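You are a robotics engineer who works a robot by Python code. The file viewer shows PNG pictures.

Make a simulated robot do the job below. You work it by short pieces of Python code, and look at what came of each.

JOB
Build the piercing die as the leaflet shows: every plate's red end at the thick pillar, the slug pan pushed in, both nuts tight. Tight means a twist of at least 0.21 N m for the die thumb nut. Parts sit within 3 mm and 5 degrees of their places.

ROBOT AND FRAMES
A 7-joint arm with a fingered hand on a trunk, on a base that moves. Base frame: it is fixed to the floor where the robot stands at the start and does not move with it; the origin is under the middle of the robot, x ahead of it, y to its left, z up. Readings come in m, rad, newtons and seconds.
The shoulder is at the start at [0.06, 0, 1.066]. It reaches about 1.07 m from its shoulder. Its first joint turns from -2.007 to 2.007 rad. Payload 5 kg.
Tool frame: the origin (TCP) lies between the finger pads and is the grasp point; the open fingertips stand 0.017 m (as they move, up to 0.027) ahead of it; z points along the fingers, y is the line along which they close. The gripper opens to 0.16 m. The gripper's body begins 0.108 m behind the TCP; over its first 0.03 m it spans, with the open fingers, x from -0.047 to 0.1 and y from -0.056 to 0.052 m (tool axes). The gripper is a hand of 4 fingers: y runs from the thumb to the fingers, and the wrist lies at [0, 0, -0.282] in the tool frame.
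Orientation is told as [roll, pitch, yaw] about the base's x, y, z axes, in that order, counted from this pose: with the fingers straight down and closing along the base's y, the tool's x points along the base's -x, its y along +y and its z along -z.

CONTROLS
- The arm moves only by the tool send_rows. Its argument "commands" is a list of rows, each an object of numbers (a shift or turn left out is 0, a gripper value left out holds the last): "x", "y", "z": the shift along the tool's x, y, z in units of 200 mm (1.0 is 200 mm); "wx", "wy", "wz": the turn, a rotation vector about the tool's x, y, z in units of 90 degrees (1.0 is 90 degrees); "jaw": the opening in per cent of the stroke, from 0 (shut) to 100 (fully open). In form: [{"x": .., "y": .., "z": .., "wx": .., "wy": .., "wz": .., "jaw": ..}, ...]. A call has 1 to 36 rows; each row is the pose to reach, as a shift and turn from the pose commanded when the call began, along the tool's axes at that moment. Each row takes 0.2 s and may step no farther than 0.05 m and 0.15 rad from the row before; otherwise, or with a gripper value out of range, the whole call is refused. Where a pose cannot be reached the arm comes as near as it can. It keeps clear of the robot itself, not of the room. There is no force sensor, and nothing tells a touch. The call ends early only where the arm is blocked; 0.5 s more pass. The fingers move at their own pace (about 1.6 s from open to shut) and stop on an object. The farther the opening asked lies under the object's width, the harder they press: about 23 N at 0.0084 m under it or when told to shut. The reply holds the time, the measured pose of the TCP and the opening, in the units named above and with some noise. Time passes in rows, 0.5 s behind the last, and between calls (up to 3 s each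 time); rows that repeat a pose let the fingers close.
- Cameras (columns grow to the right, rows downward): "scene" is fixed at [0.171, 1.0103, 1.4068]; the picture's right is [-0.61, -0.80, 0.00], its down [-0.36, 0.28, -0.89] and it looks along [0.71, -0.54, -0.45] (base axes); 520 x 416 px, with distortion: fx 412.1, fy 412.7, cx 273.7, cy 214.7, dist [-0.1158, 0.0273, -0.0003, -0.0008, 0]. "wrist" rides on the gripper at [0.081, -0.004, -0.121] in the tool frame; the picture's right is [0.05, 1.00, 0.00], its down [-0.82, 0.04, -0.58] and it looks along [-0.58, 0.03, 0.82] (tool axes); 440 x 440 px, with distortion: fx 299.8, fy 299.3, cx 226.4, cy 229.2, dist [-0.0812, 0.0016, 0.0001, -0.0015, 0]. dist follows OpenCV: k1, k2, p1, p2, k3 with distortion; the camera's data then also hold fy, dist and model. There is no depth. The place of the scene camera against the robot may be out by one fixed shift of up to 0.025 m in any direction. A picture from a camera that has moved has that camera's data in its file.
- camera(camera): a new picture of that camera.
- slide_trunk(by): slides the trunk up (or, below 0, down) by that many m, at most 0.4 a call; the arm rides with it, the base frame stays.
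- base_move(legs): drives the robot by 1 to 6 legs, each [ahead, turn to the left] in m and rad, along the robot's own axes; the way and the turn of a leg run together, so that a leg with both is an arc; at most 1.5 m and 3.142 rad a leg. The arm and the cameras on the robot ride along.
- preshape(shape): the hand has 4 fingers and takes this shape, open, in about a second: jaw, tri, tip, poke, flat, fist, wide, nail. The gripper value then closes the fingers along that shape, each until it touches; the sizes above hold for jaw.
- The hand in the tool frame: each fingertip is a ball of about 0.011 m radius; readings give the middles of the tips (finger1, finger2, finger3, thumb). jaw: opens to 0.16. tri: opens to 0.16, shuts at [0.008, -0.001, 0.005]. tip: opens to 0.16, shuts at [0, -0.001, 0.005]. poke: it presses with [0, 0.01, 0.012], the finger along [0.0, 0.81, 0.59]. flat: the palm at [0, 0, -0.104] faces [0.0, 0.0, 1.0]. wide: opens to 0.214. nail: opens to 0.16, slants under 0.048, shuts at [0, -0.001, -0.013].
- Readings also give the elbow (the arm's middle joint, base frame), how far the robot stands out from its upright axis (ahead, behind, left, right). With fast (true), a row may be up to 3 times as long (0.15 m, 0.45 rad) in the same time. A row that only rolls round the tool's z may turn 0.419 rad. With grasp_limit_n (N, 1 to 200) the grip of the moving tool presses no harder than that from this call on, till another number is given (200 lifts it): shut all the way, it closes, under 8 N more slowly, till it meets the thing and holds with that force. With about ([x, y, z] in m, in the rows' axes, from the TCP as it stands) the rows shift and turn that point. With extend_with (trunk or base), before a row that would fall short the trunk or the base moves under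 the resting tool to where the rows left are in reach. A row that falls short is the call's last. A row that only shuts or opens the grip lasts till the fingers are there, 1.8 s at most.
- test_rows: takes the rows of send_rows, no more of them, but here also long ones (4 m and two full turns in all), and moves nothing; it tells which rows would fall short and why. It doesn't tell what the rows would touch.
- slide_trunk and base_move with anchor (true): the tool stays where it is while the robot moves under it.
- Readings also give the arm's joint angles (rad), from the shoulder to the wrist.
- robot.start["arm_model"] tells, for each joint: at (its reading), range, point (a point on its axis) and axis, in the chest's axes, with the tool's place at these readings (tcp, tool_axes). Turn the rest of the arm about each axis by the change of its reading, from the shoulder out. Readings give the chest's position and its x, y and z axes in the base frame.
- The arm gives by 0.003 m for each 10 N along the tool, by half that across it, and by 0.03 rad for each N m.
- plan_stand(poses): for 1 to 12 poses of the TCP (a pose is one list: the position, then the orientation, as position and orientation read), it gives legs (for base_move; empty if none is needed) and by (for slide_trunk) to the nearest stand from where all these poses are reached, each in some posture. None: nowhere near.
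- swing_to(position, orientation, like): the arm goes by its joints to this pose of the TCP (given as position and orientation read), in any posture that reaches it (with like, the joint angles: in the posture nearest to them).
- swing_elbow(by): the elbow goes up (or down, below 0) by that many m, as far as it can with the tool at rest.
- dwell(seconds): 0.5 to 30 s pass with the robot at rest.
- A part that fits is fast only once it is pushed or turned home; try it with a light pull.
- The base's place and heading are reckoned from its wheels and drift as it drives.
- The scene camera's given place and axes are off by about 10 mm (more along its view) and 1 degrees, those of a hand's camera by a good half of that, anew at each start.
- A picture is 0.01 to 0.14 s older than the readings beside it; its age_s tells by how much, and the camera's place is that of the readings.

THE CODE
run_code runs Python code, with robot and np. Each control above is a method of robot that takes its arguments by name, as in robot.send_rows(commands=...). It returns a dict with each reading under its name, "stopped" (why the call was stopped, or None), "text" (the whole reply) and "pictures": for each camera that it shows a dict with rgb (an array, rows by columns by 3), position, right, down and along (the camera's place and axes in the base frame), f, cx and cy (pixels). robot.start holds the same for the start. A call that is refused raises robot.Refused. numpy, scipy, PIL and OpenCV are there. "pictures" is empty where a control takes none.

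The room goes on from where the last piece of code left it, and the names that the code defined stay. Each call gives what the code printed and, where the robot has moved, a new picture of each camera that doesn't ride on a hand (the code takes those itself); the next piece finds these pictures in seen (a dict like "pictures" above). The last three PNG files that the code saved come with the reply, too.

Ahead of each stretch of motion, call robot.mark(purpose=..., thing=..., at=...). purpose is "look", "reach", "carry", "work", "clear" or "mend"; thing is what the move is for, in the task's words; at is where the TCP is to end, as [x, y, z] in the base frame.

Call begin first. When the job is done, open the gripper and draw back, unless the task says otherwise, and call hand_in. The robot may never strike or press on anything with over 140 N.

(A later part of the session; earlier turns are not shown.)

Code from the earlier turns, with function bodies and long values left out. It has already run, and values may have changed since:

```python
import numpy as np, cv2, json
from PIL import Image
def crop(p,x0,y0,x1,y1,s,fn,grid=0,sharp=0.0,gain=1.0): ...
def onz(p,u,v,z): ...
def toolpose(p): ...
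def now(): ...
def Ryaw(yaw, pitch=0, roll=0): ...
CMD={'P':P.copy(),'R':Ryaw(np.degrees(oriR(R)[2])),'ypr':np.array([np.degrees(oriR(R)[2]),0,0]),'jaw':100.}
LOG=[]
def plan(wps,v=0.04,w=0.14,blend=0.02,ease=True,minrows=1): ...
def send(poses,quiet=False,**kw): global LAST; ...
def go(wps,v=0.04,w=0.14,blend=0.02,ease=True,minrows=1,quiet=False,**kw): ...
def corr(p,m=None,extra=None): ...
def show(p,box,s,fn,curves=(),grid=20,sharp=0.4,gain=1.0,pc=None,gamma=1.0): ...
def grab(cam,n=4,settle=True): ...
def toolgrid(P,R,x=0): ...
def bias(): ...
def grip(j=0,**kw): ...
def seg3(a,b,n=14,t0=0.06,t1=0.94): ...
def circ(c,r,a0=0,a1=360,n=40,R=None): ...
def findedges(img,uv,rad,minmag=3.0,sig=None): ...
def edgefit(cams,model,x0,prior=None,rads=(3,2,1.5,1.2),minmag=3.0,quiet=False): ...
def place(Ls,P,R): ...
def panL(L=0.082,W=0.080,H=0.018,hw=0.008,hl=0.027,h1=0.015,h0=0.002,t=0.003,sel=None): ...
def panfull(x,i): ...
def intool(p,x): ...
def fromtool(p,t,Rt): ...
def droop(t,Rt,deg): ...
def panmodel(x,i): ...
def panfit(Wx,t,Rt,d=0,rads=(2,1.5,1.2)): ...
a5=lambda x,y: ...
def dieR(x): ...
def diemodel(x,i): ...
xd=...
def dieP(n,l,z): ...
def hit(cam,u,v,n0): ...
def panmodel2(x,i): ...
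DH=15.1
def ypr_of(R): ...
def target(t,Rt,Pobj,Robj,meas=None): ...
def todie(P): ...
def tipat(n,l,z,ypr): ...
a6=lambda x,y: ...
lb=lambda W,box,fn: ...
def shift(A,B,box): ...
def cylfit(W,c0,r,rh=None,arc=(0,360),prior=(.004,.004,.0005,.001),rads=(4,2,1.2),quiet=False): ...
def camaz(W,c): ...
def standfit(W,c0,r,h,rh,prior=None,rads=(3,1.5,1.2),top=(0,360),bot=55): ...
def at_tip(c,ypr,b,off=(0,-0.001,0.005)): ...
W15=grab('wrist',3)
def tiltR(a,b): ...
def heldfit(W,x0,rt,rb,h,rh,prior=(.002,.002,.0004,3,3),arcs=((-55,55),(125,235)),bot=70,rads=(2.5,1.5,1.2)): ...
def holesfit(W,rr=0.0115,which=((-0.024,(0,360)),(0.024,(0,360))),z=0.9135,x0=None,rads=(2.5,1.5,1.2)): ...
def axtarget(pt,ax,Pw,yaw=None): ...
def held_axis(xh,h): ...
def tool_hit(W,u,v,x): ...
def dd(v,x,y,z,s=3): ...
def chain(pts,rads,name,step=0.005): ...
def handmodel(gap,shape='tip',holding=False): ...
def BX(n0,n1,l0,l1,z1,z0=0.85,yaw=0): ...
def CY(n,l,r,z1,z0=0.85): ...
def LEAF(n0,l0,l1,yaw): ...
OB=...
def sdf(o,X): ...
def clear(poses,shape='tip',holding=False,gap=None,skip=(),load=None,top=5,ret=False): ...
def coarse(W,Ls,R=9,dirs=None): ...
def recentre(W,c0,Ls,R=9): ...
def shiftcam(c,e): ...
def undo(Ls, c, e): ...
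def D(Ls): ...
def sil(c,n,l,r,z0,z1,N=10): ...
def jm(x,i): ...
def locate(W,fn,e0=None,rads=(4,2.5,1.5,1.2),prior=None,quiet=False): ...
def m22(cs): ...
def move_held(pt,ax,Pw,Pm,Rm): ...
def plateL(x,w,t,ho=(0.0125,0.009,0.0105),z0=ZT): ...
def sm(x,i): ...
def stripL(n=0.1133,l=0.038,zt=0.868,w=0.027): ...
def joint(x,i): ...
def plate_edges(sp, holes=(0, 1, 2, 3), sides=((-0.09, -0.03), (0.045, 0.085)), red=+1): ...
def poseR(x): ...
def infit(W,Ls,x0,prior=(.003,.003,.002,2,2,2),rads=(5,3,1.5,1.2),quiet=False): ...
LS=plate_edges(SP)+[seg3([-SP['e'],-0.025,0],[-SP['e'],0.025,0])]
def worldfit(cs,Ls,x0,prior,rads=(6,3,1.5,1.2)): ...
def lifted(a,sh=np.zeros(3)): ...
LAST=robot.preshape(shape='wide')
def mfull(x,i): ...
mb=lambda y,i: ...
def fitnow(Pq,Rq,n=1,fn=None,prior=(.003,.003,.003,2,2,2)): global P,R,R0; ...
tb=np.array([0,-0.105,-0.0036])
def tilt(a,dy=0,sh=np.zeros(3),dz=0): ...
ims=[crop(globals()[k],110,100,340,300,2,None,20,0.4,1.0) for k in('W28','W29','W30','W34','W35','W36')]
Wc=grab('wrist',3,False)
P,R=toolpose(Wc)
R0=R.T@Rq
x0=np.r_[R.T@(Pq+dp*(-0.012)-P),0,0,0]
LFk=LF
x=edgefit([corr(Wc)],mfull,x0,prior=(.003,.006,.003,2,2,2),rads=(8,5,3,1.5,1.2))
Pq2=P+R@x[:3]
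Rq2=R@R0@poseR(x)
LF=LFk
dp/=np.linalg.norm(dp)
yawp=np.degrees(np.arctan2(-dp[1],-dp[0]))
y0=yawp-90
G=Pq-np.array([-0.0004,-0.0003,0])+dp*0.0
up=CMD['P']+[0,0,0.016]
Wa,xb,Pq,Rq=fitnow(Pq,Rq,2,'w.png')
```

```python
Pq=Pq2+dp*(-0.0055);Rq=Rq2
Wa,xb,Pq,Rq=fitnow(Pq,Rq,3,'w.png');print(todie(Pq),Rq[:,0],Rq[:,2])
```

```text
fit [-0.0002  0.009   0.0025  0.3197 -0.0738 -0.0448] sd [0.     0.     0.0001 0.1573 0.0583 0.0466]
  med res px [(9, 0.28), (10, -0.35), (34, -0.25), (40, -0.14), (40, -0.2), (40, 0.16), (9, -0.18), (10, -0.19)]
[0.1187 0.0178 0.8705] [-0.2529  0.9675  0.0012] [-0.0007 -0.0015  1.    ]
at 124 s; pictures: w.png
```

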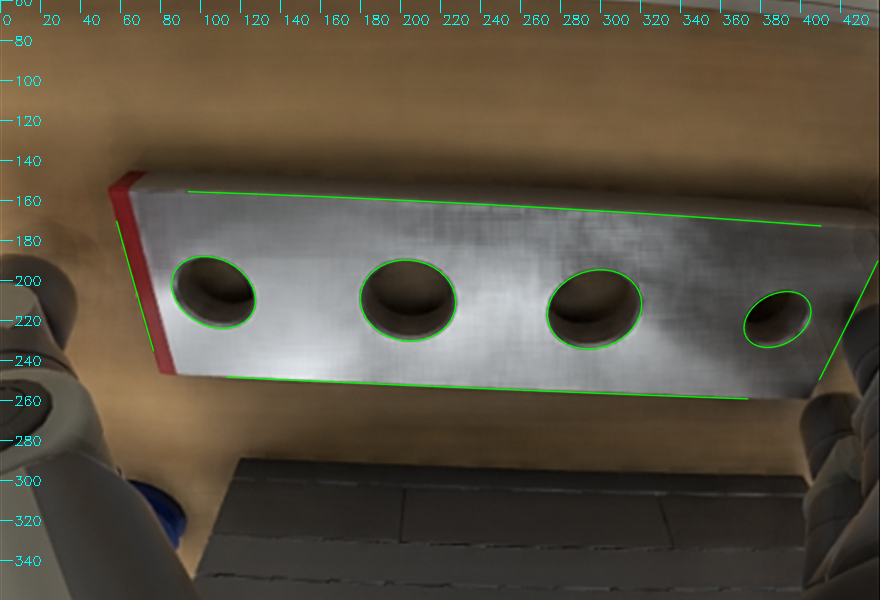

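```python
G=CMD['P']+CMD['R']@np.array([0,0.0075,0.0012]);ypr=np.array([y0,0,0.])
send([((G+CMD['P'])/2+[0,0,0.0006],ypr,92),(G,ypr,92)])
grip(0,grasp_limit_n=200)
Wa,xb,Pq,Rq=fitnow(Pq,Rq,1);print(LAST['text'])
r=robot.dwell(seconds=1.5);print(r['finger_gap'],r['fingertips'],r['position'])
Wb,xb,Pq,Rq=fitnow(Pq,Rq,2,'w.png');print(todie(Pq),P-CMD['P'])
```

```text
t 124.8 cmd [0.8099 0.6481 0.8728] [-165.3037    0.        0.    ] | err mm [ 0.9 -0.6 -0.4] rot mrad [-1.3  2.1 -1.3] gap 0.1978
   q [-0.398, 0.862, -0.019, 1.435, -0.244, 0.988, 1.676] tips [[0.0297, 0.1089, -0.0059], [-0.0007, 0.1088, -0.0057], [-0.029, 0.1087, -0.0058], [0.0004, -0.1105, -0.0077]] read-cam [ 0.3 -0.7 -0.4]
t 126.3 cmd [0.8099 0.6481 0.8728] [-165.3037    0.        0.    ] | err mm [0.4 0.1 1.2] rot mrad [-4.9 -1.5 -2.3] gap 0.1799
   q [-0.401, 0.86, -0.021, 1.435, -0.246, 0.991, 1.677] tips [[0.0304, 0.1003, -0.0001], [0.0, 0.1009, 0.0], [-0.0302, 0.1012, 0.0006], [0.0011, -0.104, -0.0023]] read-cam [ 0.8 -1.4  0.6]
fit [ 0.0003 -0.0003  0.0031 -0.2117  0.2151  0.0736] sd [0.     0.     0.0001 0.1742 0.0667 0.0516]
  med res px [(10, 0.31), (10, -0.29), (36, -0.31), (40, -0.14), (40, -0.14), (36, 0.06), (8, -0.23), (6, -0.21)]
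t: 126.3
position: [0.8111, 0.6468, 0.8746]
orientation: [0.003, 0.001, -2.887]
finger_gap: 0.1799
shape: wide
fingertips: [[0.0304, 0.1003, -0.0001], [0.0, 0.1009, 0.0], [-0.0302, 0.1012, 0.0006], [0.0011, -0.104, -0.0023]]
joint angles: [-0.401, 0.86, -0.021, 1.435, -0.246, 0.991, 1.677]
elbow: [0.554, 0.4612, 1.3878]
joints allow a turn about the tool's z of: [2.443, -5.061]
trunk travel left (down, up): [-0.774, 0.216]
robot x, y, heading: [0.2391, 0.2499, 0.243]
stands out: [0.759, 0.302, 0.36, 0.345]
chest position: [0.2391, 0.2524, 1.1649]
chest axes: [[0.9688, 0.2478, 0.0005], [-0.2478, 0.9688, 0.0], [-0.0005, -0.0001, 1.0]]
0.1781 [[0.0302, 0.1024, 0.0005], [0.0005, 0.1018, -0.001], [-0.0303, 0.1024, -0.0012], [0.0011, -0.104, -0.0023]] [0.8111, 0.647, 0.875]
fit [ 0.0002 -0.0002  0.0037  0.0198 -0.1192  0.0006] sd [0.     0.     0.0001 0.1584 0.0633 0.0471]
  med res px [(10, 0.27), (10, -0.24), (37, -0.23), (40, -0.16), (40, -0.21), (38, 0.09), (10, -0.29), (8, -0.07)]
[0.1181 0.0173 0.8714] [-0.0001  0.0001  0.0022]
at 128 s; pictures: scene, w.png
```

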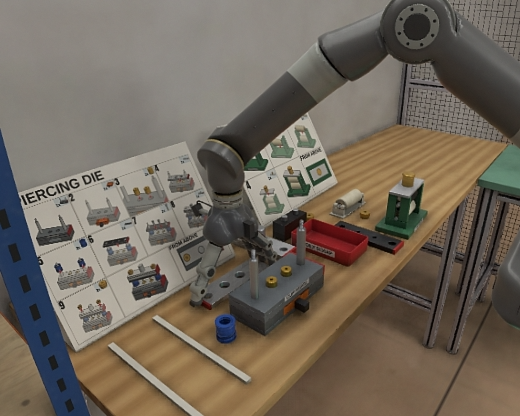

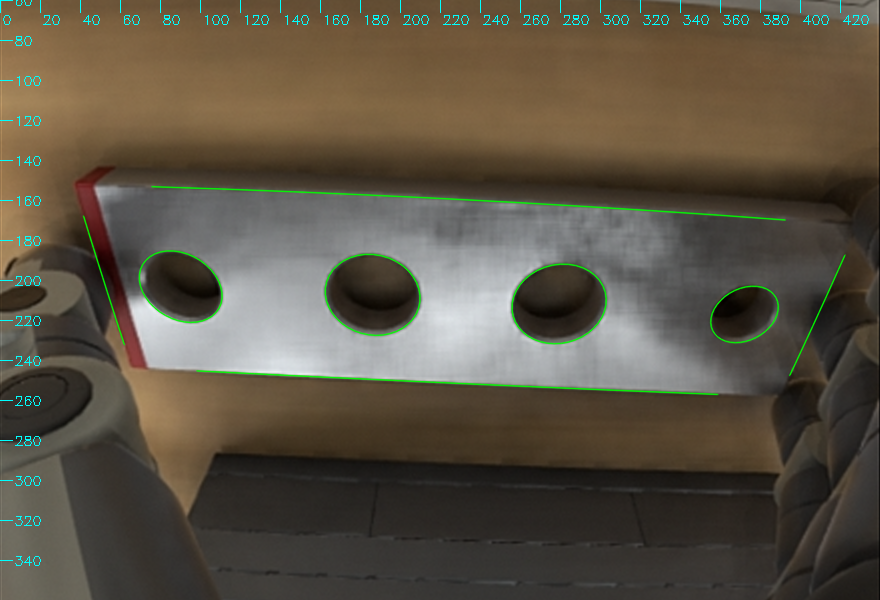

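```python
def step(pose,n=1,fn=None,**kw):
    global Pq,Rq,xb
    r=send([pose]*n,quiet=True,**kw)
    import io,contextlib
    with contextlib.redirect_stdout(io.StringIO()):
        W,xb,Pq,Rq=fitnow(Pq,Rq,1,fn)
    ft=np.array(r['fingertips']);Rt=R.T@Rq
    eF=xb[:3]-Rt[:,0]*0.0938;eT=xb[:3]+Rt[:,0]*0.0938
    f=ft[:3].mean(0)
    print('t %.1f cmdz %.4f roll %.2f | errz %.1f roll %.2f | plate tilt %.2f z %.4f | F y %.4f z %.4f h %.1f d %.1f | T y %.4f z %.4f h %.1f d %.1f gap %.4f'%(r['t'],CMD['P'][2],CMD['ypr'][2],(P-CMD['P'])[2]*1e3,ypr_of(R)[2],np.degrees(-Rq[2,0]),Pq[2],f[1],f[2],(eF[2]-f[2])*1e3,np.linalg.norm((eF-f)[1:])*1e3,ft[3,1],ft[3,2],(eT[2]-ft[3,2])*1e3,np.linalg.norm((eT-ft[3])[1:])*1e3,r['finger_gap']))
    return W
G=CMD['P'].copy()
for z in(0.8705,0.868):
    G[2]=z;step((G.copy(),ypr,0),1,'w.png')
```

```text
t 128.1 cmdz 0.8705 roll 0.00 | errz 4.2 roll -0.04 | plate tilt 0.14 z 0.8714 | F y 0.1022 z -0.0006 h 3.5 d 9.3 | T y -0.1045 z -0.0034 h 7.0 d 12.6 gap 0.1784
t 128.6 cmdz 0.8680 roll 0.00 | errz 4.8 roll -0.13 | plate tilt 0.02 z 0.8707 | F y 0.1027 z -0.0006 h 2.5 d 9.7 | T y -0.1049 z -0.0035 h 5.9 d 12.2 gap 0.1788
at 129 s; pictures: scene, w.png
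```

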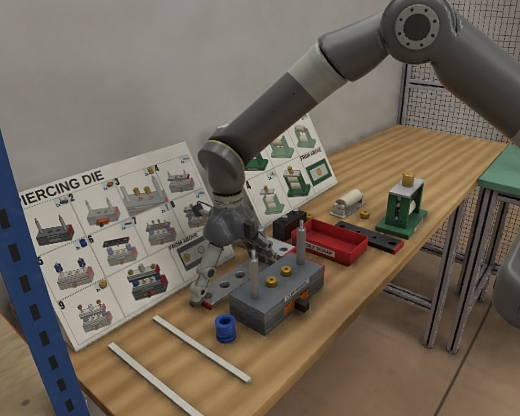

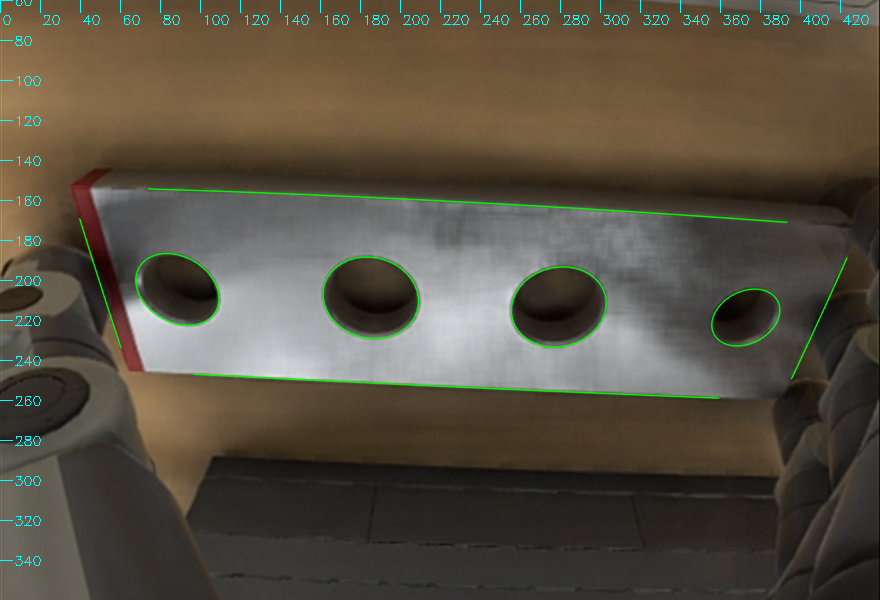

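```python
Wn=grab('wrist',3,False)
def pair(box,keys,s=4,g=0.6):
    return np.hstack([crop(dict(k,rgb=255*(k['rgb']/255)**g),*box,s,None,20,0.4,1.0) for k in keys])
Image.fromarray(pair((0,170,100,340),(Wa,Wb,Wn))).save('a.png')
Image.fromarray(pair((350,140,440,340),(Wa,Wb,Wn))).save('b.png')
for nm_,bx in(('thumbtip',(8,190,40,215)),('thumbD',(0,200,35,225)),('thumbP',(0,240,50,280)),('f1',(415,155,440,200)),('f2',(400,205,440,250)),('f3',(390,260,430,320))):
    print(nm_,shift(Wa,Wb,bx),shift(Wb,Wn,bx))
```

```text
thumbtip (array([ 0.32, -0.12]), 0.998) (array([-1.87,  0.42]), 0.998)
thumbD (array([ 0.4 , -0.12]), 0.999) (array([-1.88,  0.46]), 0.998)
thumbP (array([ 0.39, -0.13]), 0.999) (array([-1.44,  0.42]), 0.982)
f1 (array([ 0.55, -0.3 ]), 0.985) (array([0.74, 0.92]), 0.987)
f2 (array([0.65, 0.05]), 0.984) (array([0.61, 0.33]), 0.981)
f3 (array([ 0.21, -0.1 ]), 0.946) (array([0.34, 0.06]), 0.994)
at 129 s; pictures: a.png, b.png
```

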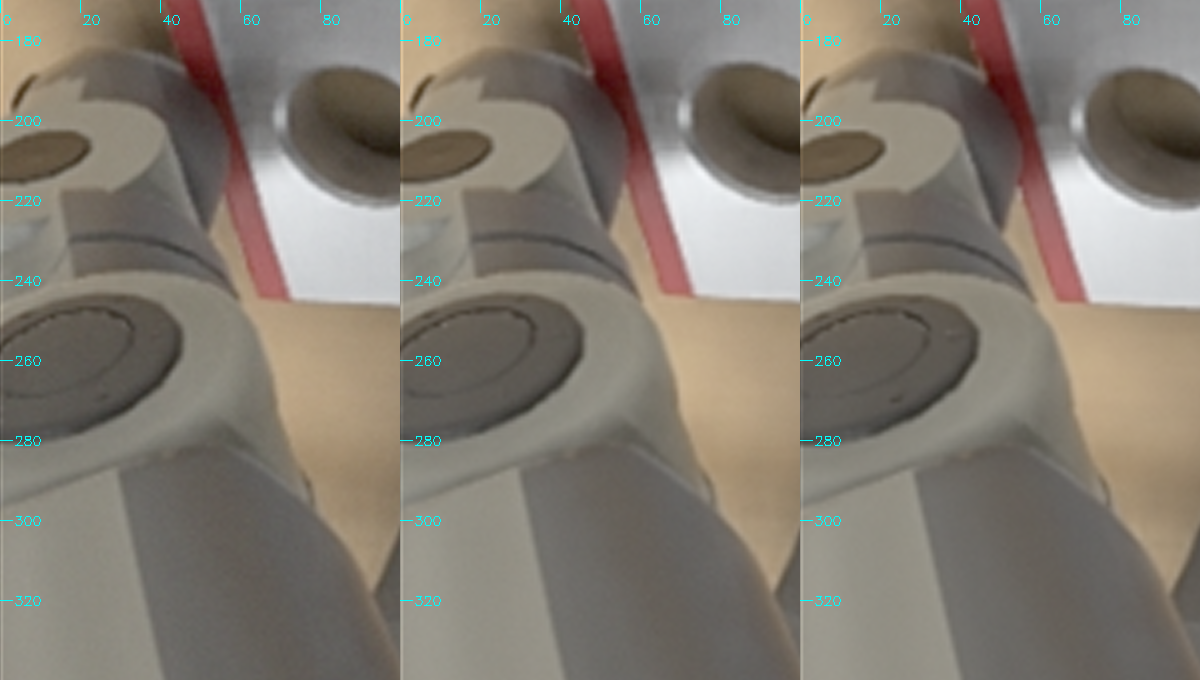

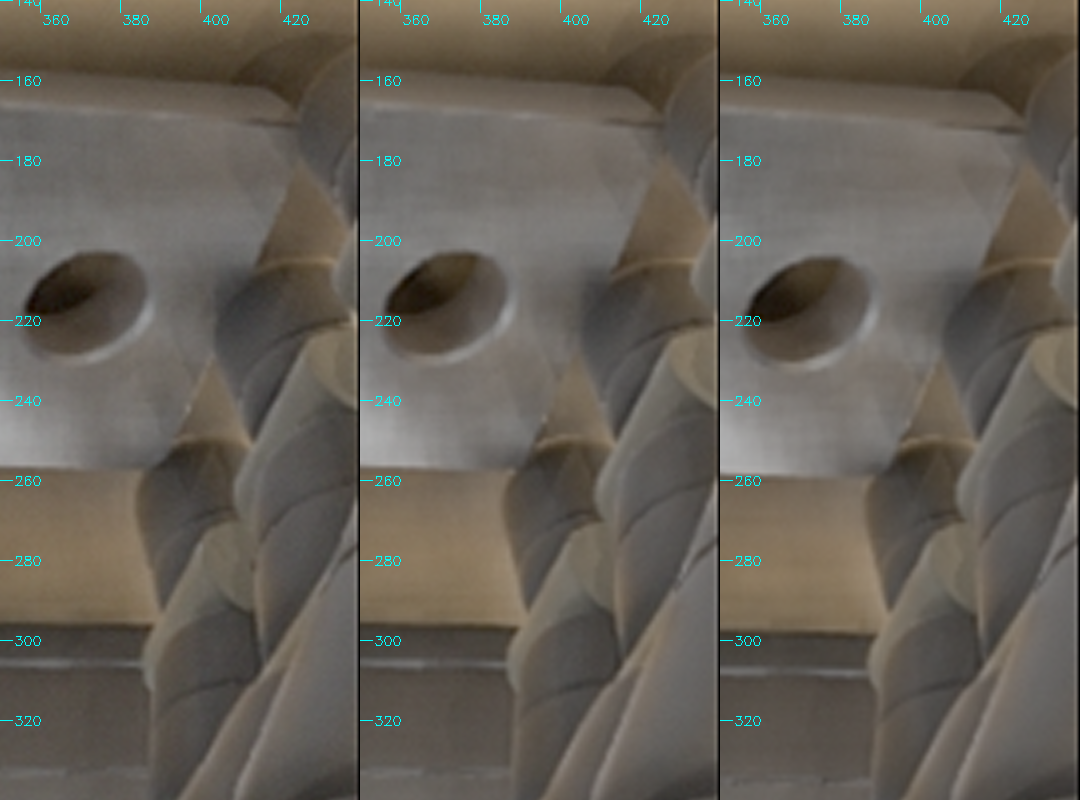

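```python
def look(tag=''):
    global Pq,Rq,xb
    import io,contextlib
    with contextlib.redirect_stdout(io.StringIO()):
        W,xb,Pq,Rq=fitnow(Pq,Rq,2)
    Rt=R.T@Rq;eF=xb[:3]-Rt[:,0]*0.0938;eT=xb[:3]+Rt[:,0]*0.0938
    try: s=[shift(Wn,W,bx)[0] for bx in((0,200,35,225),(400,205,440,250))]
    except Exception as e: s=None
    print(tag,'errz %.1f plate in tool'%((P-CMD['P'])[2]*1e3),np.round(xb[:3]*1e3,2),'ends z F %.2f T %.2f'%(eF[2]*1e3,eT[2]*1e3),'world tilt %.2f'%np.degrees(-Rq[2,0]),'thumb/f2 px',s)
    return W
look('0')
for i in range(2):
    r=robot.dwell(seconds=1.0);look(str(r['t']))
```

```text
0 errz 4.8 plate in tool [ 0.2  -0.48  2.14] ends z F 1.83 T 2.45 world tilt 0.06 thumb/f2 px [array([ 0.02, -0.  ]), array([-0.01,  0.02])]
129.6 errz 4.5 plate in tool [ 0.13 -0.65  1.75] ends z F 1.03 T 2.47 world tilt 0.12 thumb/f2 px [array([-0.38,  0.12]), array([0.12, 0.15])]
130.6 errz 4.3 plate in tool [ 0.14 -0.45  1.65] ends z F 0.92 T 2.38 world tilt 0.03 thumb/f2 px [array([ 0.68, -0.14]), array([-0.35, -0.17])]
at 131 s; pictures: scene
```

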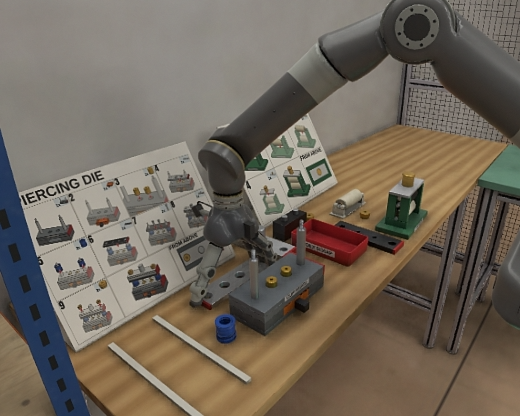

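```python
TB=CMD['P']+CMD['R']@tb
for a in(0.9,1.5,2.0,2.5,3.0):
    r=send([tilt(a)],quiet=True);look('a %.1f t %.1f roll %.2f'%(a,r['t'],ypr_of(now()[1])[2]))
    Rt=R.T@Rq;eF=xb[:3]-Rt[:,0]*0.0938
    if eF[2]>0.0042: break
print(r['fingertips'],r['finger_gap'])
```

```text
a 0.9 t 131.3 roll -0.08 errz 2.4 plate in tool [ 0.17 -0.71  1.97] ends z F 1.58 T 2.37 world tilt 0.16 thumb/f2 px [array([-0.51,  0.15]), array([-1.45, -0.5 ])]
a 1.5 t 131.7 roll 0.15 errz 2.2 plate in tool [ 0.23 -1.27  1.83] ends z F 2.02 T 1.64 world tilt 0.03 thumb/f2 px [array([-2.58,  0.66]), array([-2.31, -0.49])]
a 2.0 t 132.4 roll 0.71 errz 3.0 plate in tool [ 0.07 -0.44  3.04] ends z F 3.87 T 2.21 world tilt 0.20 thumb/f2 px [array([-0.58,  0.18]), array([-2.47, -1.09])]
a 2.5 t 132.8 roll 1.76 errz 2.7 plate in tool [-0.12  0.95  5.26] ends z F 7.84 T 2.67 world tilt 0.19 thumb/f2 px [array([ 1.45, -0.34]), array([-4.01, -1.43])]
[[0.03, 0.0998, 0.0013], [-0.0002, 0.0997, 0.0], [-0.0299, 0.1009, -0.0001], [-0.0002, -0.1045, -0.0018]] 0.18
at 133 s; pictures: scene
```

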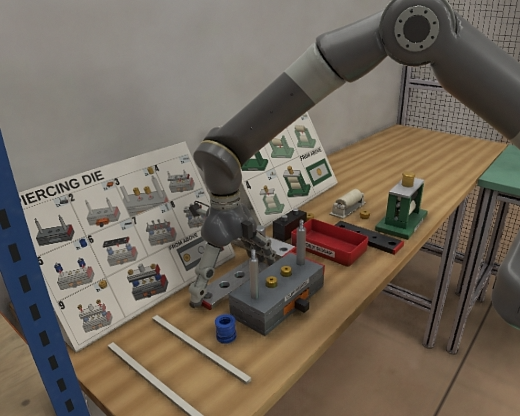

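```python
ims=[crop(globals()[k],180,140,290,270,3,None,20,0.4,1.0) for k in('W15','W16','W17','W18','W19','W20')]
Image.fromarray(np.vstack([np.hstack(ims[:3]),np.hstack(ims[3:])])).save('a.png')
for k in('W16','W17','W18','W19'): print(k,shift(W15,globals()[k],(222,200,248,225)))
ims=[crop(globals()[k],120,120,350,350,2,None,20,0.4,1.0) for k in('Wn1','Wp')]
Image.fromarray(np.hstack(ims)).save('b.png')
```

```text
W16 (array([-0.03,  0.16]), 0.969)
W17 (array([-0.43, -0.99]), 0.663)
W18 (array([0.32, 0.21]), 0.738)
W19 (array([0.47, 0.3 ]), 0.814)
at 133 s; pictures: a.png, b.png
```

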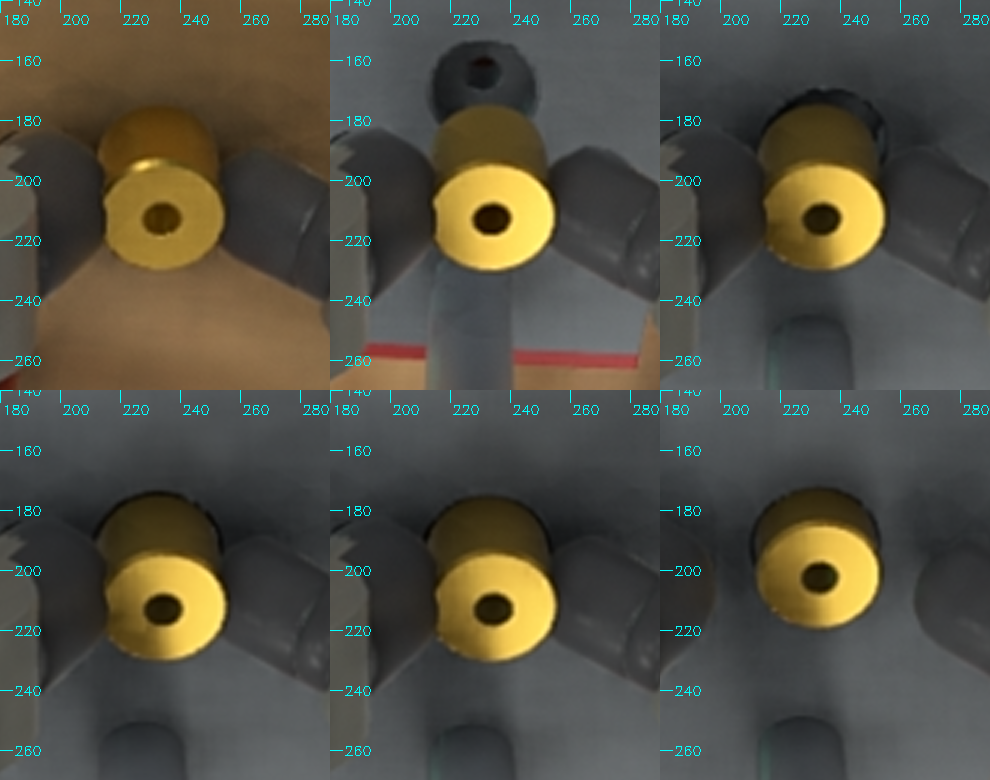

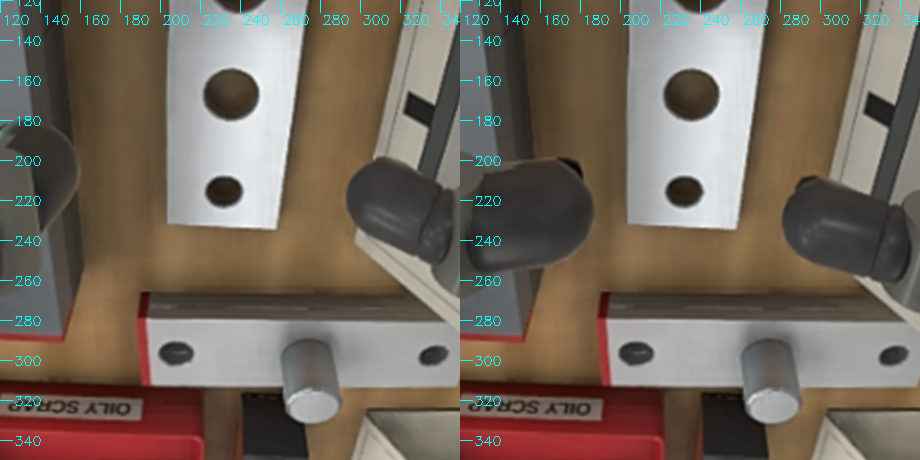

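```python
S=grab('scene',4,False);sc=corr(S)
show(S,(95,290,275,416),6,'a.png')
```

```text
at 133 s; pictures: a.png
```

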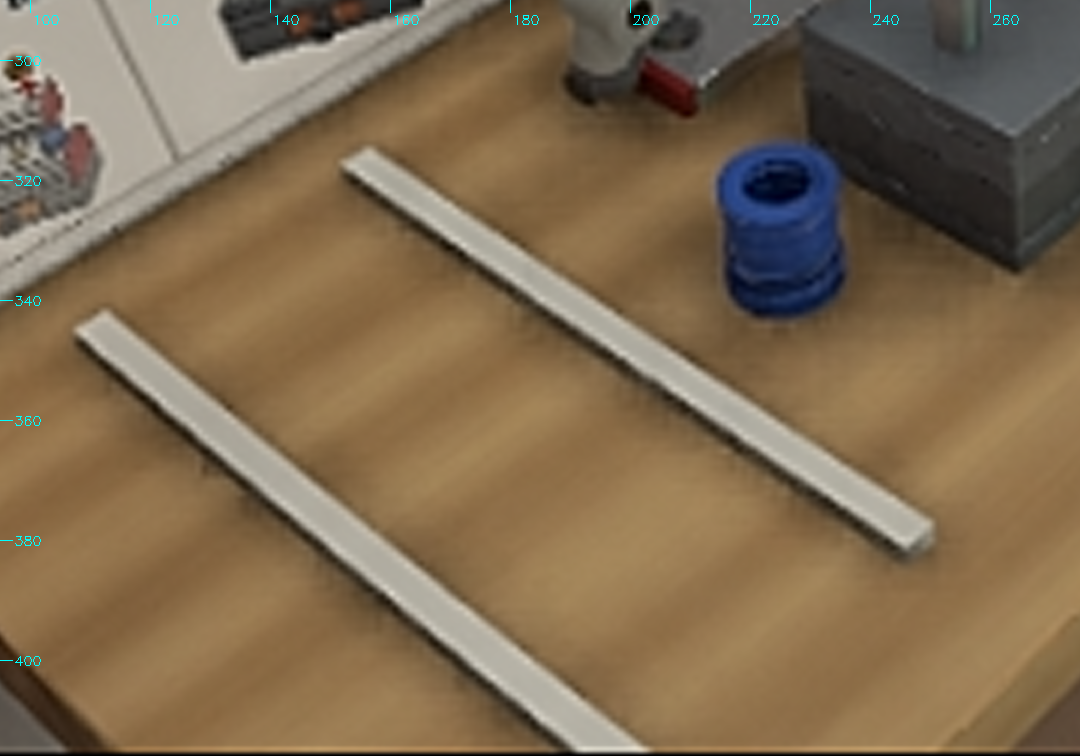

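```python
for nm_,(u,v),z in(('s1 far L',(152,317.3),0.864),('s1 far R',(156.5,314.5),0.864),('s1 near L',(246.5,380.8),0.864),('s1 near R',(250.7,377),0.864),('s2 far L',(107.5,345),0.864),('s2 far R',(112.5,341.5),0.864),('s2 R',(203,415),0.864),('edge',(252,415),0.86),('edge',(275,392),0.86),('die FL bottom',(264.6,335.3),0.86),('die FL top',(264,312.5),0.9135),('spring top',(224.5,320.5),0.899),('leaf foot',(96,340.5),0.86),('leaf foot',(172,299),0.86)):
    print(nm_,np.round(todie(onz(sc,u,v,z)),4))
print(np.round(todie(onz(sc,248,383.2,0.86)),4))
```

```text
s1 far L [0.156  0.2034 0.864 ]
s1 far R [0.156  0.1925 0.864 ]
s1 near L [-0.0933  0.204   0.864 ]
s1 near R [-0.0933  0.1938  0.864 ]
s2 far L [0.1557 0.3034 0.864 ]
s2 far R [0.1567 0.2923 0.864 ]
s2 R [-0.0868  0.2936  0.864 ]
edge [-0.1412  0.2454  0.86  ]
edge [-0.1413  0.1904  0.86  ]
die FL bottom [-0.0451  0.1004  0.86  ]
die FL top [-0.0448  0.1002  0.9135]
spring top [0.008  0.1481 0.899 ]
leaf foot [0.1872 0.3093 0.86  ]
leaf foot [0.1759 0.1378 0.86  ]
[-0.096   0.2036  0.86  ]
at 133 s; pictures: none, as the robot has not moved
```

```python
OB['bat1']=BX(-0.094,0.156,0.193,0.204,0.864);OB['bat2']=BX(-0.094,0.156,0.2925,0.3035,0.864)
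from scipy.optimize import minimize
def platepts(n,l,psi):
    a=np.array([-np.sin(np.radians(psi)),np.cos(np.radians(psi))]);b=np.array([a[1],-a[0]])
    t=np.linspace(-1,1,60)[:,None];u=np.linspace(-1,1,12)[:,None]
    X=np.vstack([t*0.0938*a+s*0.0274*b for s in(-1,1)]+[s*0.0938*a+u*0.0274*b for s in(-1,1)])+[n,l]
    return np.c_[X,np.full(len(X),0.863)],a
def handat(n,l,psi,off,z=0.8795,roll=0):
    X,a=platepts(n,l,psi);c=np.array([n,l])+a*off
    return dieP(c[0],c[1],z),np.array([DH-180+psi,0,roll])
obs=[k for k in OB if k not in('strip','bench','spring1')]
def cl(n,l,psi,off):
    X,a=platepts(n,l,psi)
    d1=min((sdf(OB[k],X).min(),k) for k in('die','leaf1','bat1','top'))
    d1=min(d1,((0.187-X[:,0]).min(),'foot'))
    Pp_,ypr=handat(n,l,psi,off)
    H,rr,nm=handmodel(0.024,'tip');Xh=(Pp_+H@Ryaw(*ypr).T-dieP(0,0,0))@dieR(xd)
    d2=min(((sdf(OB[k],Xh)-rr).min(),k,nm[(sdf(OB[k],Xh)-rr).argmin()]) for k in('die','leaf1','pilL','top','shank','butL'))
    return d1,d2
for off in(0,0.0487):
    print('off',off);x=np.array([0.118,0.05])
    for psi in range(0,91,10):
        f=lambda x:-min(cl(*x,psi,off)[0][0],cl(*x,psi,off)[1][0],0.02)
        best=min((minimize(f,x+d,method='Nelder-Mead',options=dict(xatol=3e-4,fatol=2e-4,initial_simplex=x+d+np.array([[0,0],[.005,0],[0,.005]]))) for d in(np.zeros(2),np.array([-0.008,0.015]))),key=lambda s:s.fun)
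        x=best.x;a,b=cl(*x,psi,off);print(psi,np.round(x,4),round(a[0]*1e3,1),a[1],round(b[0]*1e3,1),b[1:])
```

```text
off 0
0 [0.118 0.05 ] 41.6 foot 29.0 ('top', 'f1')
10 [0.118 0.05 ] 25.7 foot 20.6 ('leaf1', 'f1')
20 [0.1009 0.077 ] 18.4 die 18.4 ('leaf1', 'f1')
30 [0.0932 0.0882] 9.8 die 9.8 ('leaf1', 'f1')
40 [0.0849 0.0992] 4.2 die 4.2 ('leaf1', 'f1')
50 [0.076 0.11 ] 1.6 die 1.7 ('leaf1', 'f1')
60 [0.0667 0.1199] 2.3 die 2.7 ('leaf1', 'f1')
70 [0.0581 0.1292] 6.0 bat1 6.3 ('leaf1', 'f1')
80 [0.0506 0.1377] 12.0 die 12.2 ('leaf1', 'f1')
90 [0.0472 0.1476] 18.0 bat1 18.0 ('pilL', 'palm')
off 0.0487
0 [0.118 0.05 ] 41.6 foot 32.2 ('die', 'f3')
10 [0.118 0.05 ] 25.7 foot 27.9 ('leaf1', 'f1')
20 [0.1089 0.0602] 20.2 die 25.8 ('leaf1', 'f1')
30 [0.1016 0.0834] 14.6 die 23.7 ('leaf1', 'f1')
40 [0.0963 0.0941] 9.4 bat1 21.5 ('leaf1', 'f1')
50 [0.0906 0.1047] 6.9 foot 21.4 ('leaf1', 'f1')
60 [0.0848 0.1153] 7.1 bat1 20.7 ('pilL', 'palm')
70 [0.0796 0.1254] 9.7 die 18.7 ('pilL', 'palm')
80 [0.0755 0.1355] 14.2 die 18.5 ('pilL', 'palm')
90 [0.0656 0.147 ] 18.6 bat1 18.6 ('pilL', 'palm')
at 133 s; pictures: none, as the robot has not moved
```

```python
off=0.0487
def cl2(n,l,psi):
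    X,a=platepts(n,l,psi)
    ds=[(sdf(OB[k],X).min(),k) for k in('die','bat1','handle')]+[((0.187-X[:,0]).min(),'foot')]
    ds.append(((n+a[0]*0.0735)+0.142,'nose-edge'))
    Pp_,ypr=handat(n,l,psi,off,roll=-2)
    H,rr,nm=handmodel(0.026,'tip');Xh=(Pp_+H@Ryaw(*ypr).T-dieP(0,0,0))@dieR(xd)
    for k in('die','leaf1','pilL','pilR','handle','bat1'):
        d=sdf(OB[k],Xh)-rr;ds.append((d.min()+(0.01 if k=='bat1' else 0),k+':'+nm[d.argmin()]))
    return sorted(ds)[:3]
x=np.array([-0.03,0.147])
for psi in range(90,181,10):
    f=lambda x:-min(cl2(*x,psi)[0][0],0.018)
    best=min((minimize(f,x+d,method='Nelder-Mead',options=dict(xatol=3e-4,fatol=2e-4,initial_simplex=x+d+np.array([[0,0],[-.005,0],[0,-.005]]))) for d in(np.zeros(2),np.array([-0.012,-0.01]))),key=lambda s:s.fun)
    x=best.x;print(psi,np.round(x,4),[(round(d*1e3,1),k) for d,k in cl2(*x,psi)])
```

```text
90 [-0.0174  0.153 ] [(np.float64(12.6), 'die:f3'), (np.float64(12.6), 'bat1'), (np.float64(26.8), 'die')]
100 [-0.0274  0.1401] [(np.float64(9.6), 'bat1'), (np.float64(9.6), 'die:f3'), (np.float64(10.4), 'die')]
110 [-0.0653  0.1279] [(np.float64(7.3), 'bat1'), (np.float64(7.3), 'die'), (np.float64(7.5), 'die:f3')]
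120 [-0.074   0.1179] [(np.float64(4.3), 'die'), (np.float64(4.4), 'nose-edge'), (np.float64(4.4), 'bat1')]
130 [-0.0815  0.1079] [(np.float64(3.8), 'bat1'), (np.float64(3.8), 'die'), (np.float64(4.2), 'nose-edge')]
140 [-0.0887  0.0976] [(np.float64(5.9), 'bat1'), (np.float64(6.0), 'die'), (np.float64(6.0), 'nose-edge')]
150 [-0.0969  0.0899] [(np.float64(8.2), 'die:f3'), (np.float64(8.2), 'bat1'), (np.float64(8.4), 'nose-edge')]
160 [-0.1035  0.0824] [(np.float64(13.4), 'nose-edge'), (np.float64(13.4), 'die:f3'), (np.float64(13.4), 'bat1')]
170 [-0.1098  0.0799] [(np.float64(19.5), 'nose-edge'), (np.float64(20.4), 'bat1'), (np.float64(21.3), 'handle')]
180 [-0.1185  0.0755] [(np.float64(18.1), 'handle'), (np.float64(23.5), 'nose-edge'), (np.float64(23.7), 'bat1')]
at 133 s; pictures: none, as the robot has not moved
```

```python
OB['strip']=BX(0.1181-0.028,0.1181+0.028,0.0173-0.094,0.0173+0.094,0.870)
U=dieP(0.10,0.05,0.955)
robot.mark(purpose='clear',thing='stripper plate',at=U.tolist())
CMD['jaw']=100
go([(CMD['P']+[0,0,0.022],[y0,0,1],100),(U,[y0+8,0,0],100)],v=0.025)
LAST=robot.preshape(shape='tip');CMD['jaw']=100
SA=dieP(0.008,0.1476,0.925)
wps=[(dieP(0.06,0.135,0.965),[DH-145,0,0],45),(dieP(0.012,0.15,0.955),[DH-100,0,0],30),(SA,[DH-90,0,0],30)]
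ps=plan(wps,0.035,0.2);clear(ps,'tip',skip=('bench',));clear(ps,'tip',gap=0.16,skip=('bench',))
W=grab('wrist');show(W,(0,0,440,440),2,'w.png')
```

```text
t 134.3 cmd [0.7839 0.6753 0.955 ] [-157.3037    0.        0.    ] | err mm [-1.3 -0.9 -0.3] rot mrad [-0.4  4.  -4.2] gap 0.2138
   q [-0.431, 0.731, 0.019, 1.438, -0.323, 1.141, 1.571] tips [[0.03, 0.1175, -0.0106], [0.0003, 0.1177, -0.0117], [-0.0297, 0.1181, -0.0118], [-0.0001, -0.1186, -0.0167]] read-cam [ 1.2 -0.1  1.7]
clear: [('spring1', 16, 'f2', 8), ('pilL', 30, 'palm', 8), ('die', 36, 'thumb', 8), ('strip', 59, 'f3', 8), ('bat1', 60, 'thumb', 8)] rows 9
clear: [('pilL', 30, 'palm', 8), ('strip', 50, 'f2', 8), ('die', 51, 'thumb', 8), ('spring1', 53, 'thumb', 1), ('bat1', 60, 'thumb', 8)] rows 9
at 135 s; pictures: scene, w.png
```

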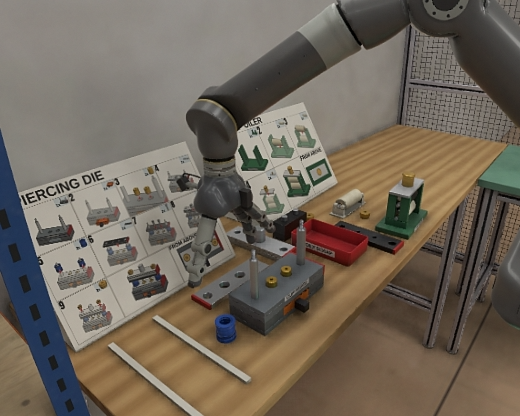

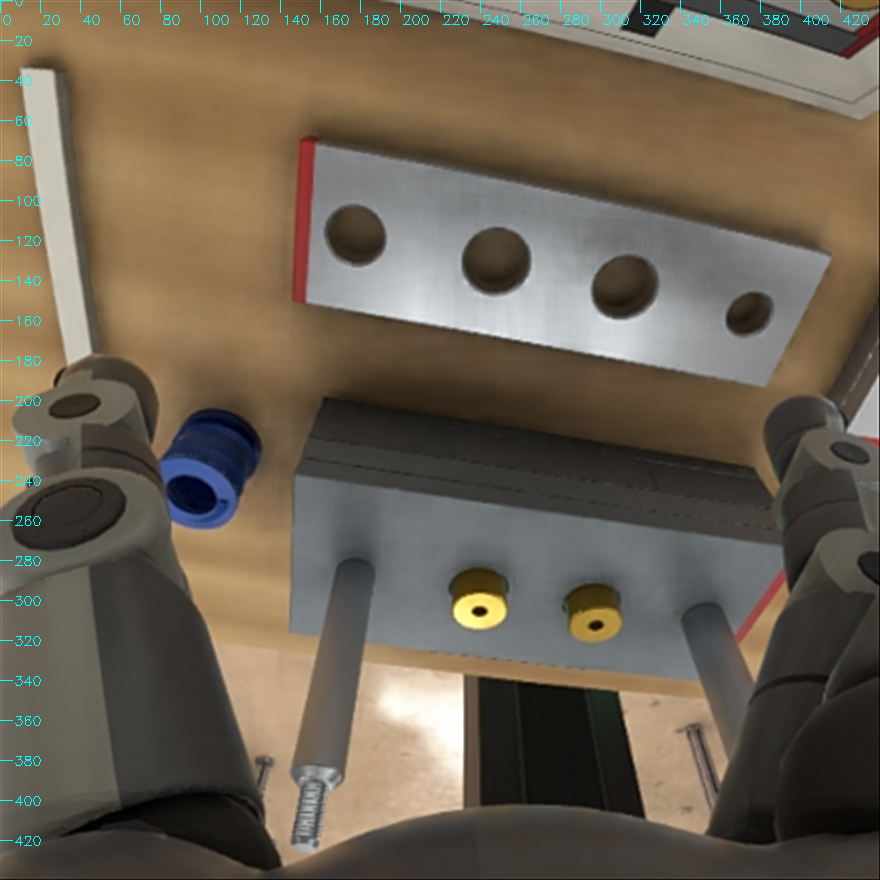

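```python
Wpl,xb,Pq,Rq=fitnow(Pq,Rq,3);print('plate',todie(Pq),np.degrees(np.arctan2(Rq[1,0],Rq[0,0]))-90)
pc=corr(Wpl)
for nm_,(u,v),z in(('b far L',(10,34.5),0.864),('b far R',(27,35),0.864),('b R',(43,170),0.864),('b R bottom',(49.5,170),0.86),('die BL bottom',(162,198),0.86),('die BL top',(148,236),0.9135),('foot',(240,11),0.86),('foot',(430,60),0.86),('edge',(200,326),0.86),('edge',(350,346),0.86)):
    print(nm_,np.round(todie(onz(pc,u,v,z)),4))
robot.mark(purpose='mend',thing='spring (out of the lane for the stripper plate)',at=dieP(0.008,0.1476,0.89).tolist())
send(ps)
W=grab('wrist');show(W,(120,60,340,280),4,'w.png')
```

```text
fit [ 0.0143  0.0335  0.0832 -0.3859 -0.2426 -0.024 ] sd [0.0001 0.     0.0002 0.2917 0.12   0.0431]
  med res px [(10, 0.12), (10, 0.13), (40, 0.0), (40, -0.03), (40, -0.04), (39, 0.1), (10, 0.09), (10, -0.69)]
plate [0.1194 0.0181 0.8711] 14.86171564627115
b far L [0.1555 0.2068 0.864 ]
b far R [0.1564 0.1949 0.864 ]
b R [0.0587 0.197  0.864 ]
b R bottom [0.0574 0.1938 0.86  ]
die BL bottom [0.0474 0.0998 0.86  ]
die BL top [0.047  0.0996 0.9135]
foot [0.1895 0.0614 0.86  ]
foot [ 0.1899 -0.0703  0.86  ]
edge [-0.1194  0.046   0.86  ]
edge [-0.1268 -0.1497  0.86  ]
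Traceback (most recent call last):
  File "code97", line 6, in <module>
    send(ps)
    ~~~~^^^^
  File "code10", line 55, in send
    r=robot.send_rows(commands=mkrows(part),**kw);LAST=r
Refused: row 2 steps farther than a row can; nothing moved
at 135 s; pictures: scene
```

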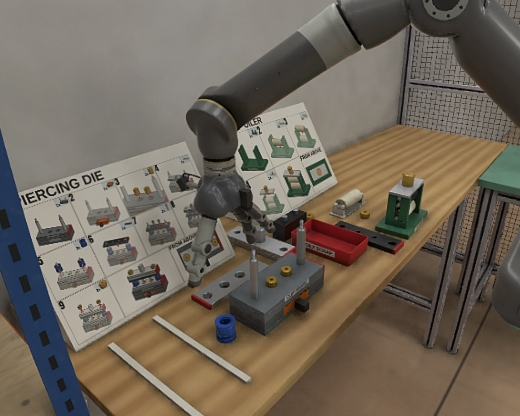

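```python
go(wps,0.04,0.14)
W=grab('wrist');show(W,(120,60,340,280),4,'w.png')
show(Wpl,(90,290,400,370),4,'a.png',[np.array([dieP(-0.142,l,0.86) for l in np.linspace(-0.25,0.2,30)])])
```

```text
t 138.2 cmd [0.6697 0.7455 0.925 ] [-74.9   0.    0. ] | err mm [-1.4  0.9 -2. ] rot mrad [ 0.3  0.2 -0.7] gap 0.0471
   q [-0.417, 0.737, 0.339, 1.571, -0.569, 1.033, 0.571] tips [[0.0298, 0.1251, -0.0149], [0.0002, 0.0342, 0.0073], [-0.0301, 0.1217, -0.0119], [0.0, -0.0368, 0.0036]] read-cam [ 2.2 -0.6  0.9]
at 138 s; pictures: scene, w.png, a.png
```

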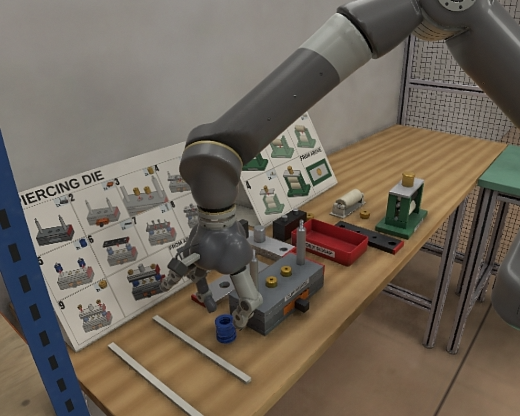

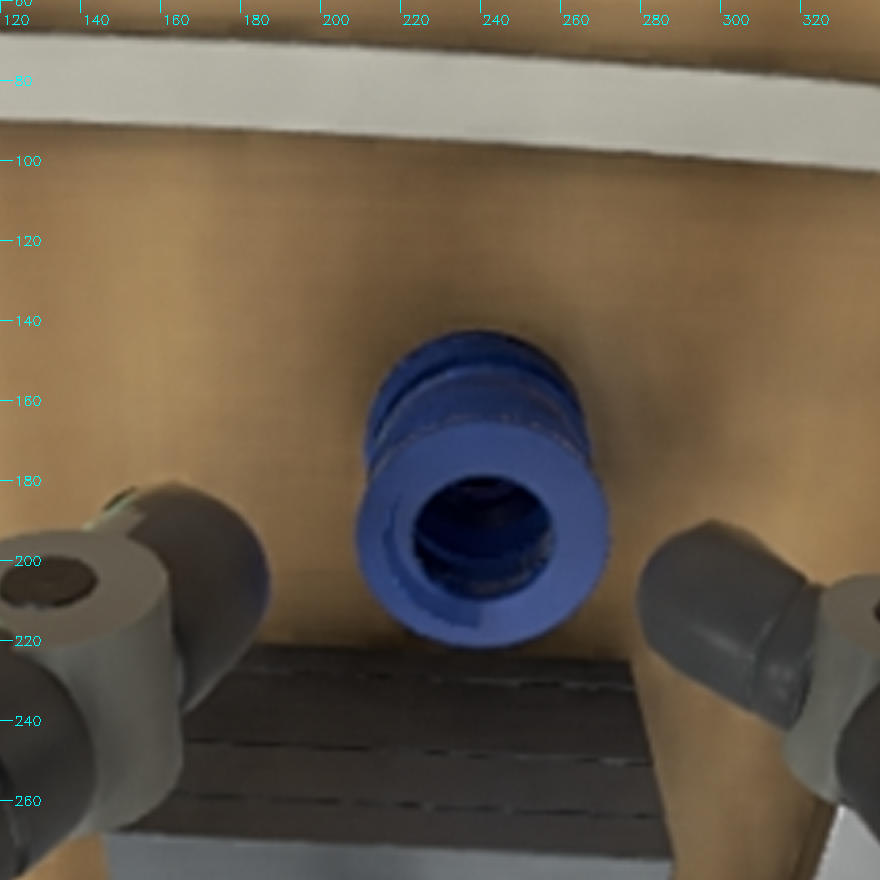

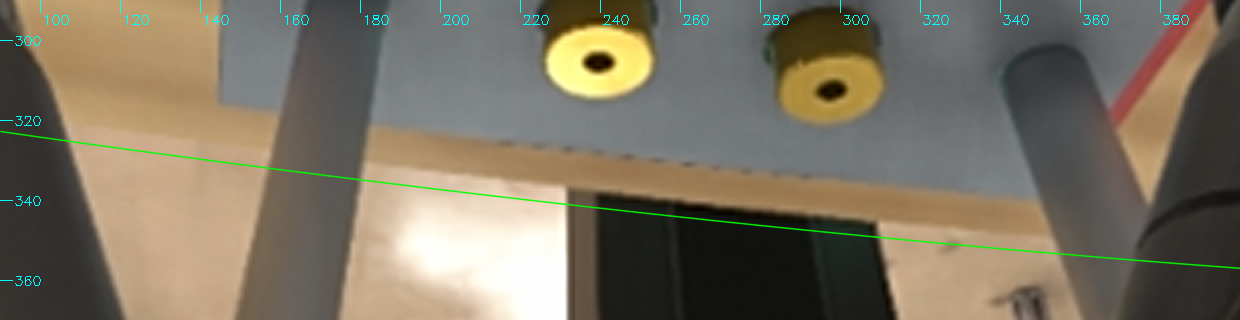

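```python
c0=onz(corr(W),240.5,193.5,0.899)
xs_,cs=standfit(W,c0,0.0165,0.039,0.009,prior=(.004,.004,.0003,.002,.002,.002))
print(todie(xs_[:3]),xs_[3:]);P,R=toolpose(W);print('in tool',R.T@(xs_[:3]-P))
show(W,(190,125,290,235),8,'w.png',cs,gamma=0.7)
```

```text
fit [0.6727 0.7475 0.899  0.0164 0.0378 0.0087] sd [0.0001 0.0002 0.0003 0.0001 0.0003 0.0001]
  med res px [(18, 0.01), (12, 0.02), (14, -0.02)]
[0.0114 0.1487 0.899 ] [0.0164 0.0378 0.0087]
in tool [-0.0001  0.0045  0.024 ]
at 138 s; pictures: w.png
```

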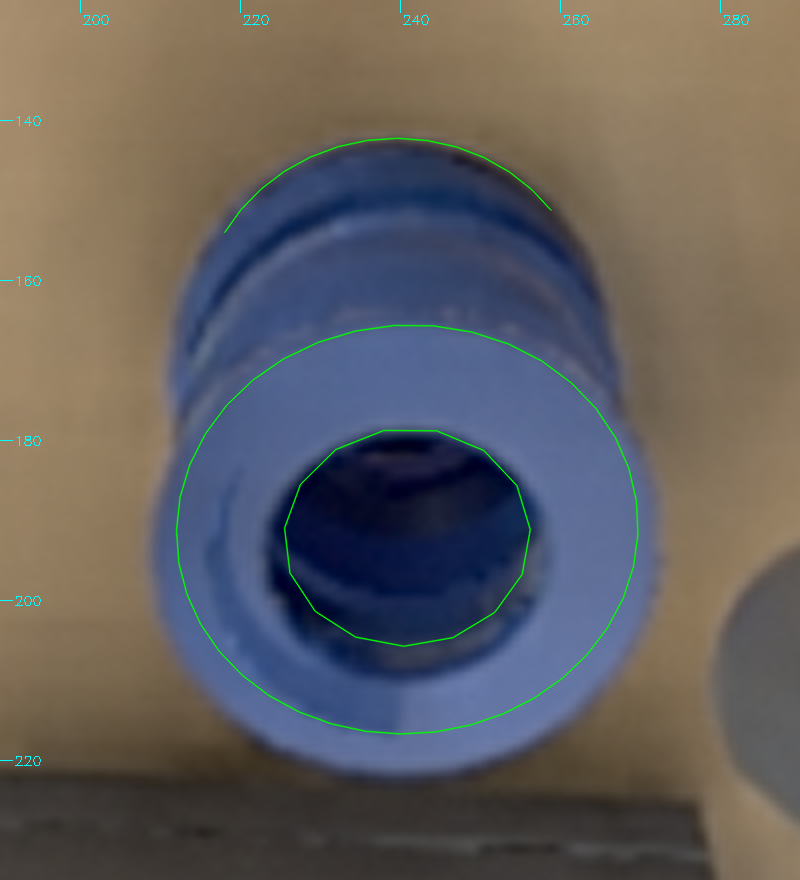

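```python
c0=onz(corr(W),240.5,193.8,0.899)
xs_,cs=standfit(W,c0,0.018,0.039,0.010,prior=(.004,.004,.0003,.002,.003,.002))
print(todie(xs_[:3]),xs_[3:]);print('in tool',R.T@(xs_[:3]-P))
show(W,(190,125,290,235),8,'w.png',cs,gamma=0.7)
```

```text
fit [0.6732 0.7458 0.899  0.0181 0.0374 0.0102] sd [0.0001 0.0002 0.0003 0.0001 0.0003 0.0001]
  med res px [(39, -0.05), (16, -0.03), (14, 0.04)]
[0.0114 0.147  0.899 ] [0.0181 0.0374 0.0102]
in tool [-0.0019  0.0045  0.024 ]
at 138 s; pictures: w.png
```

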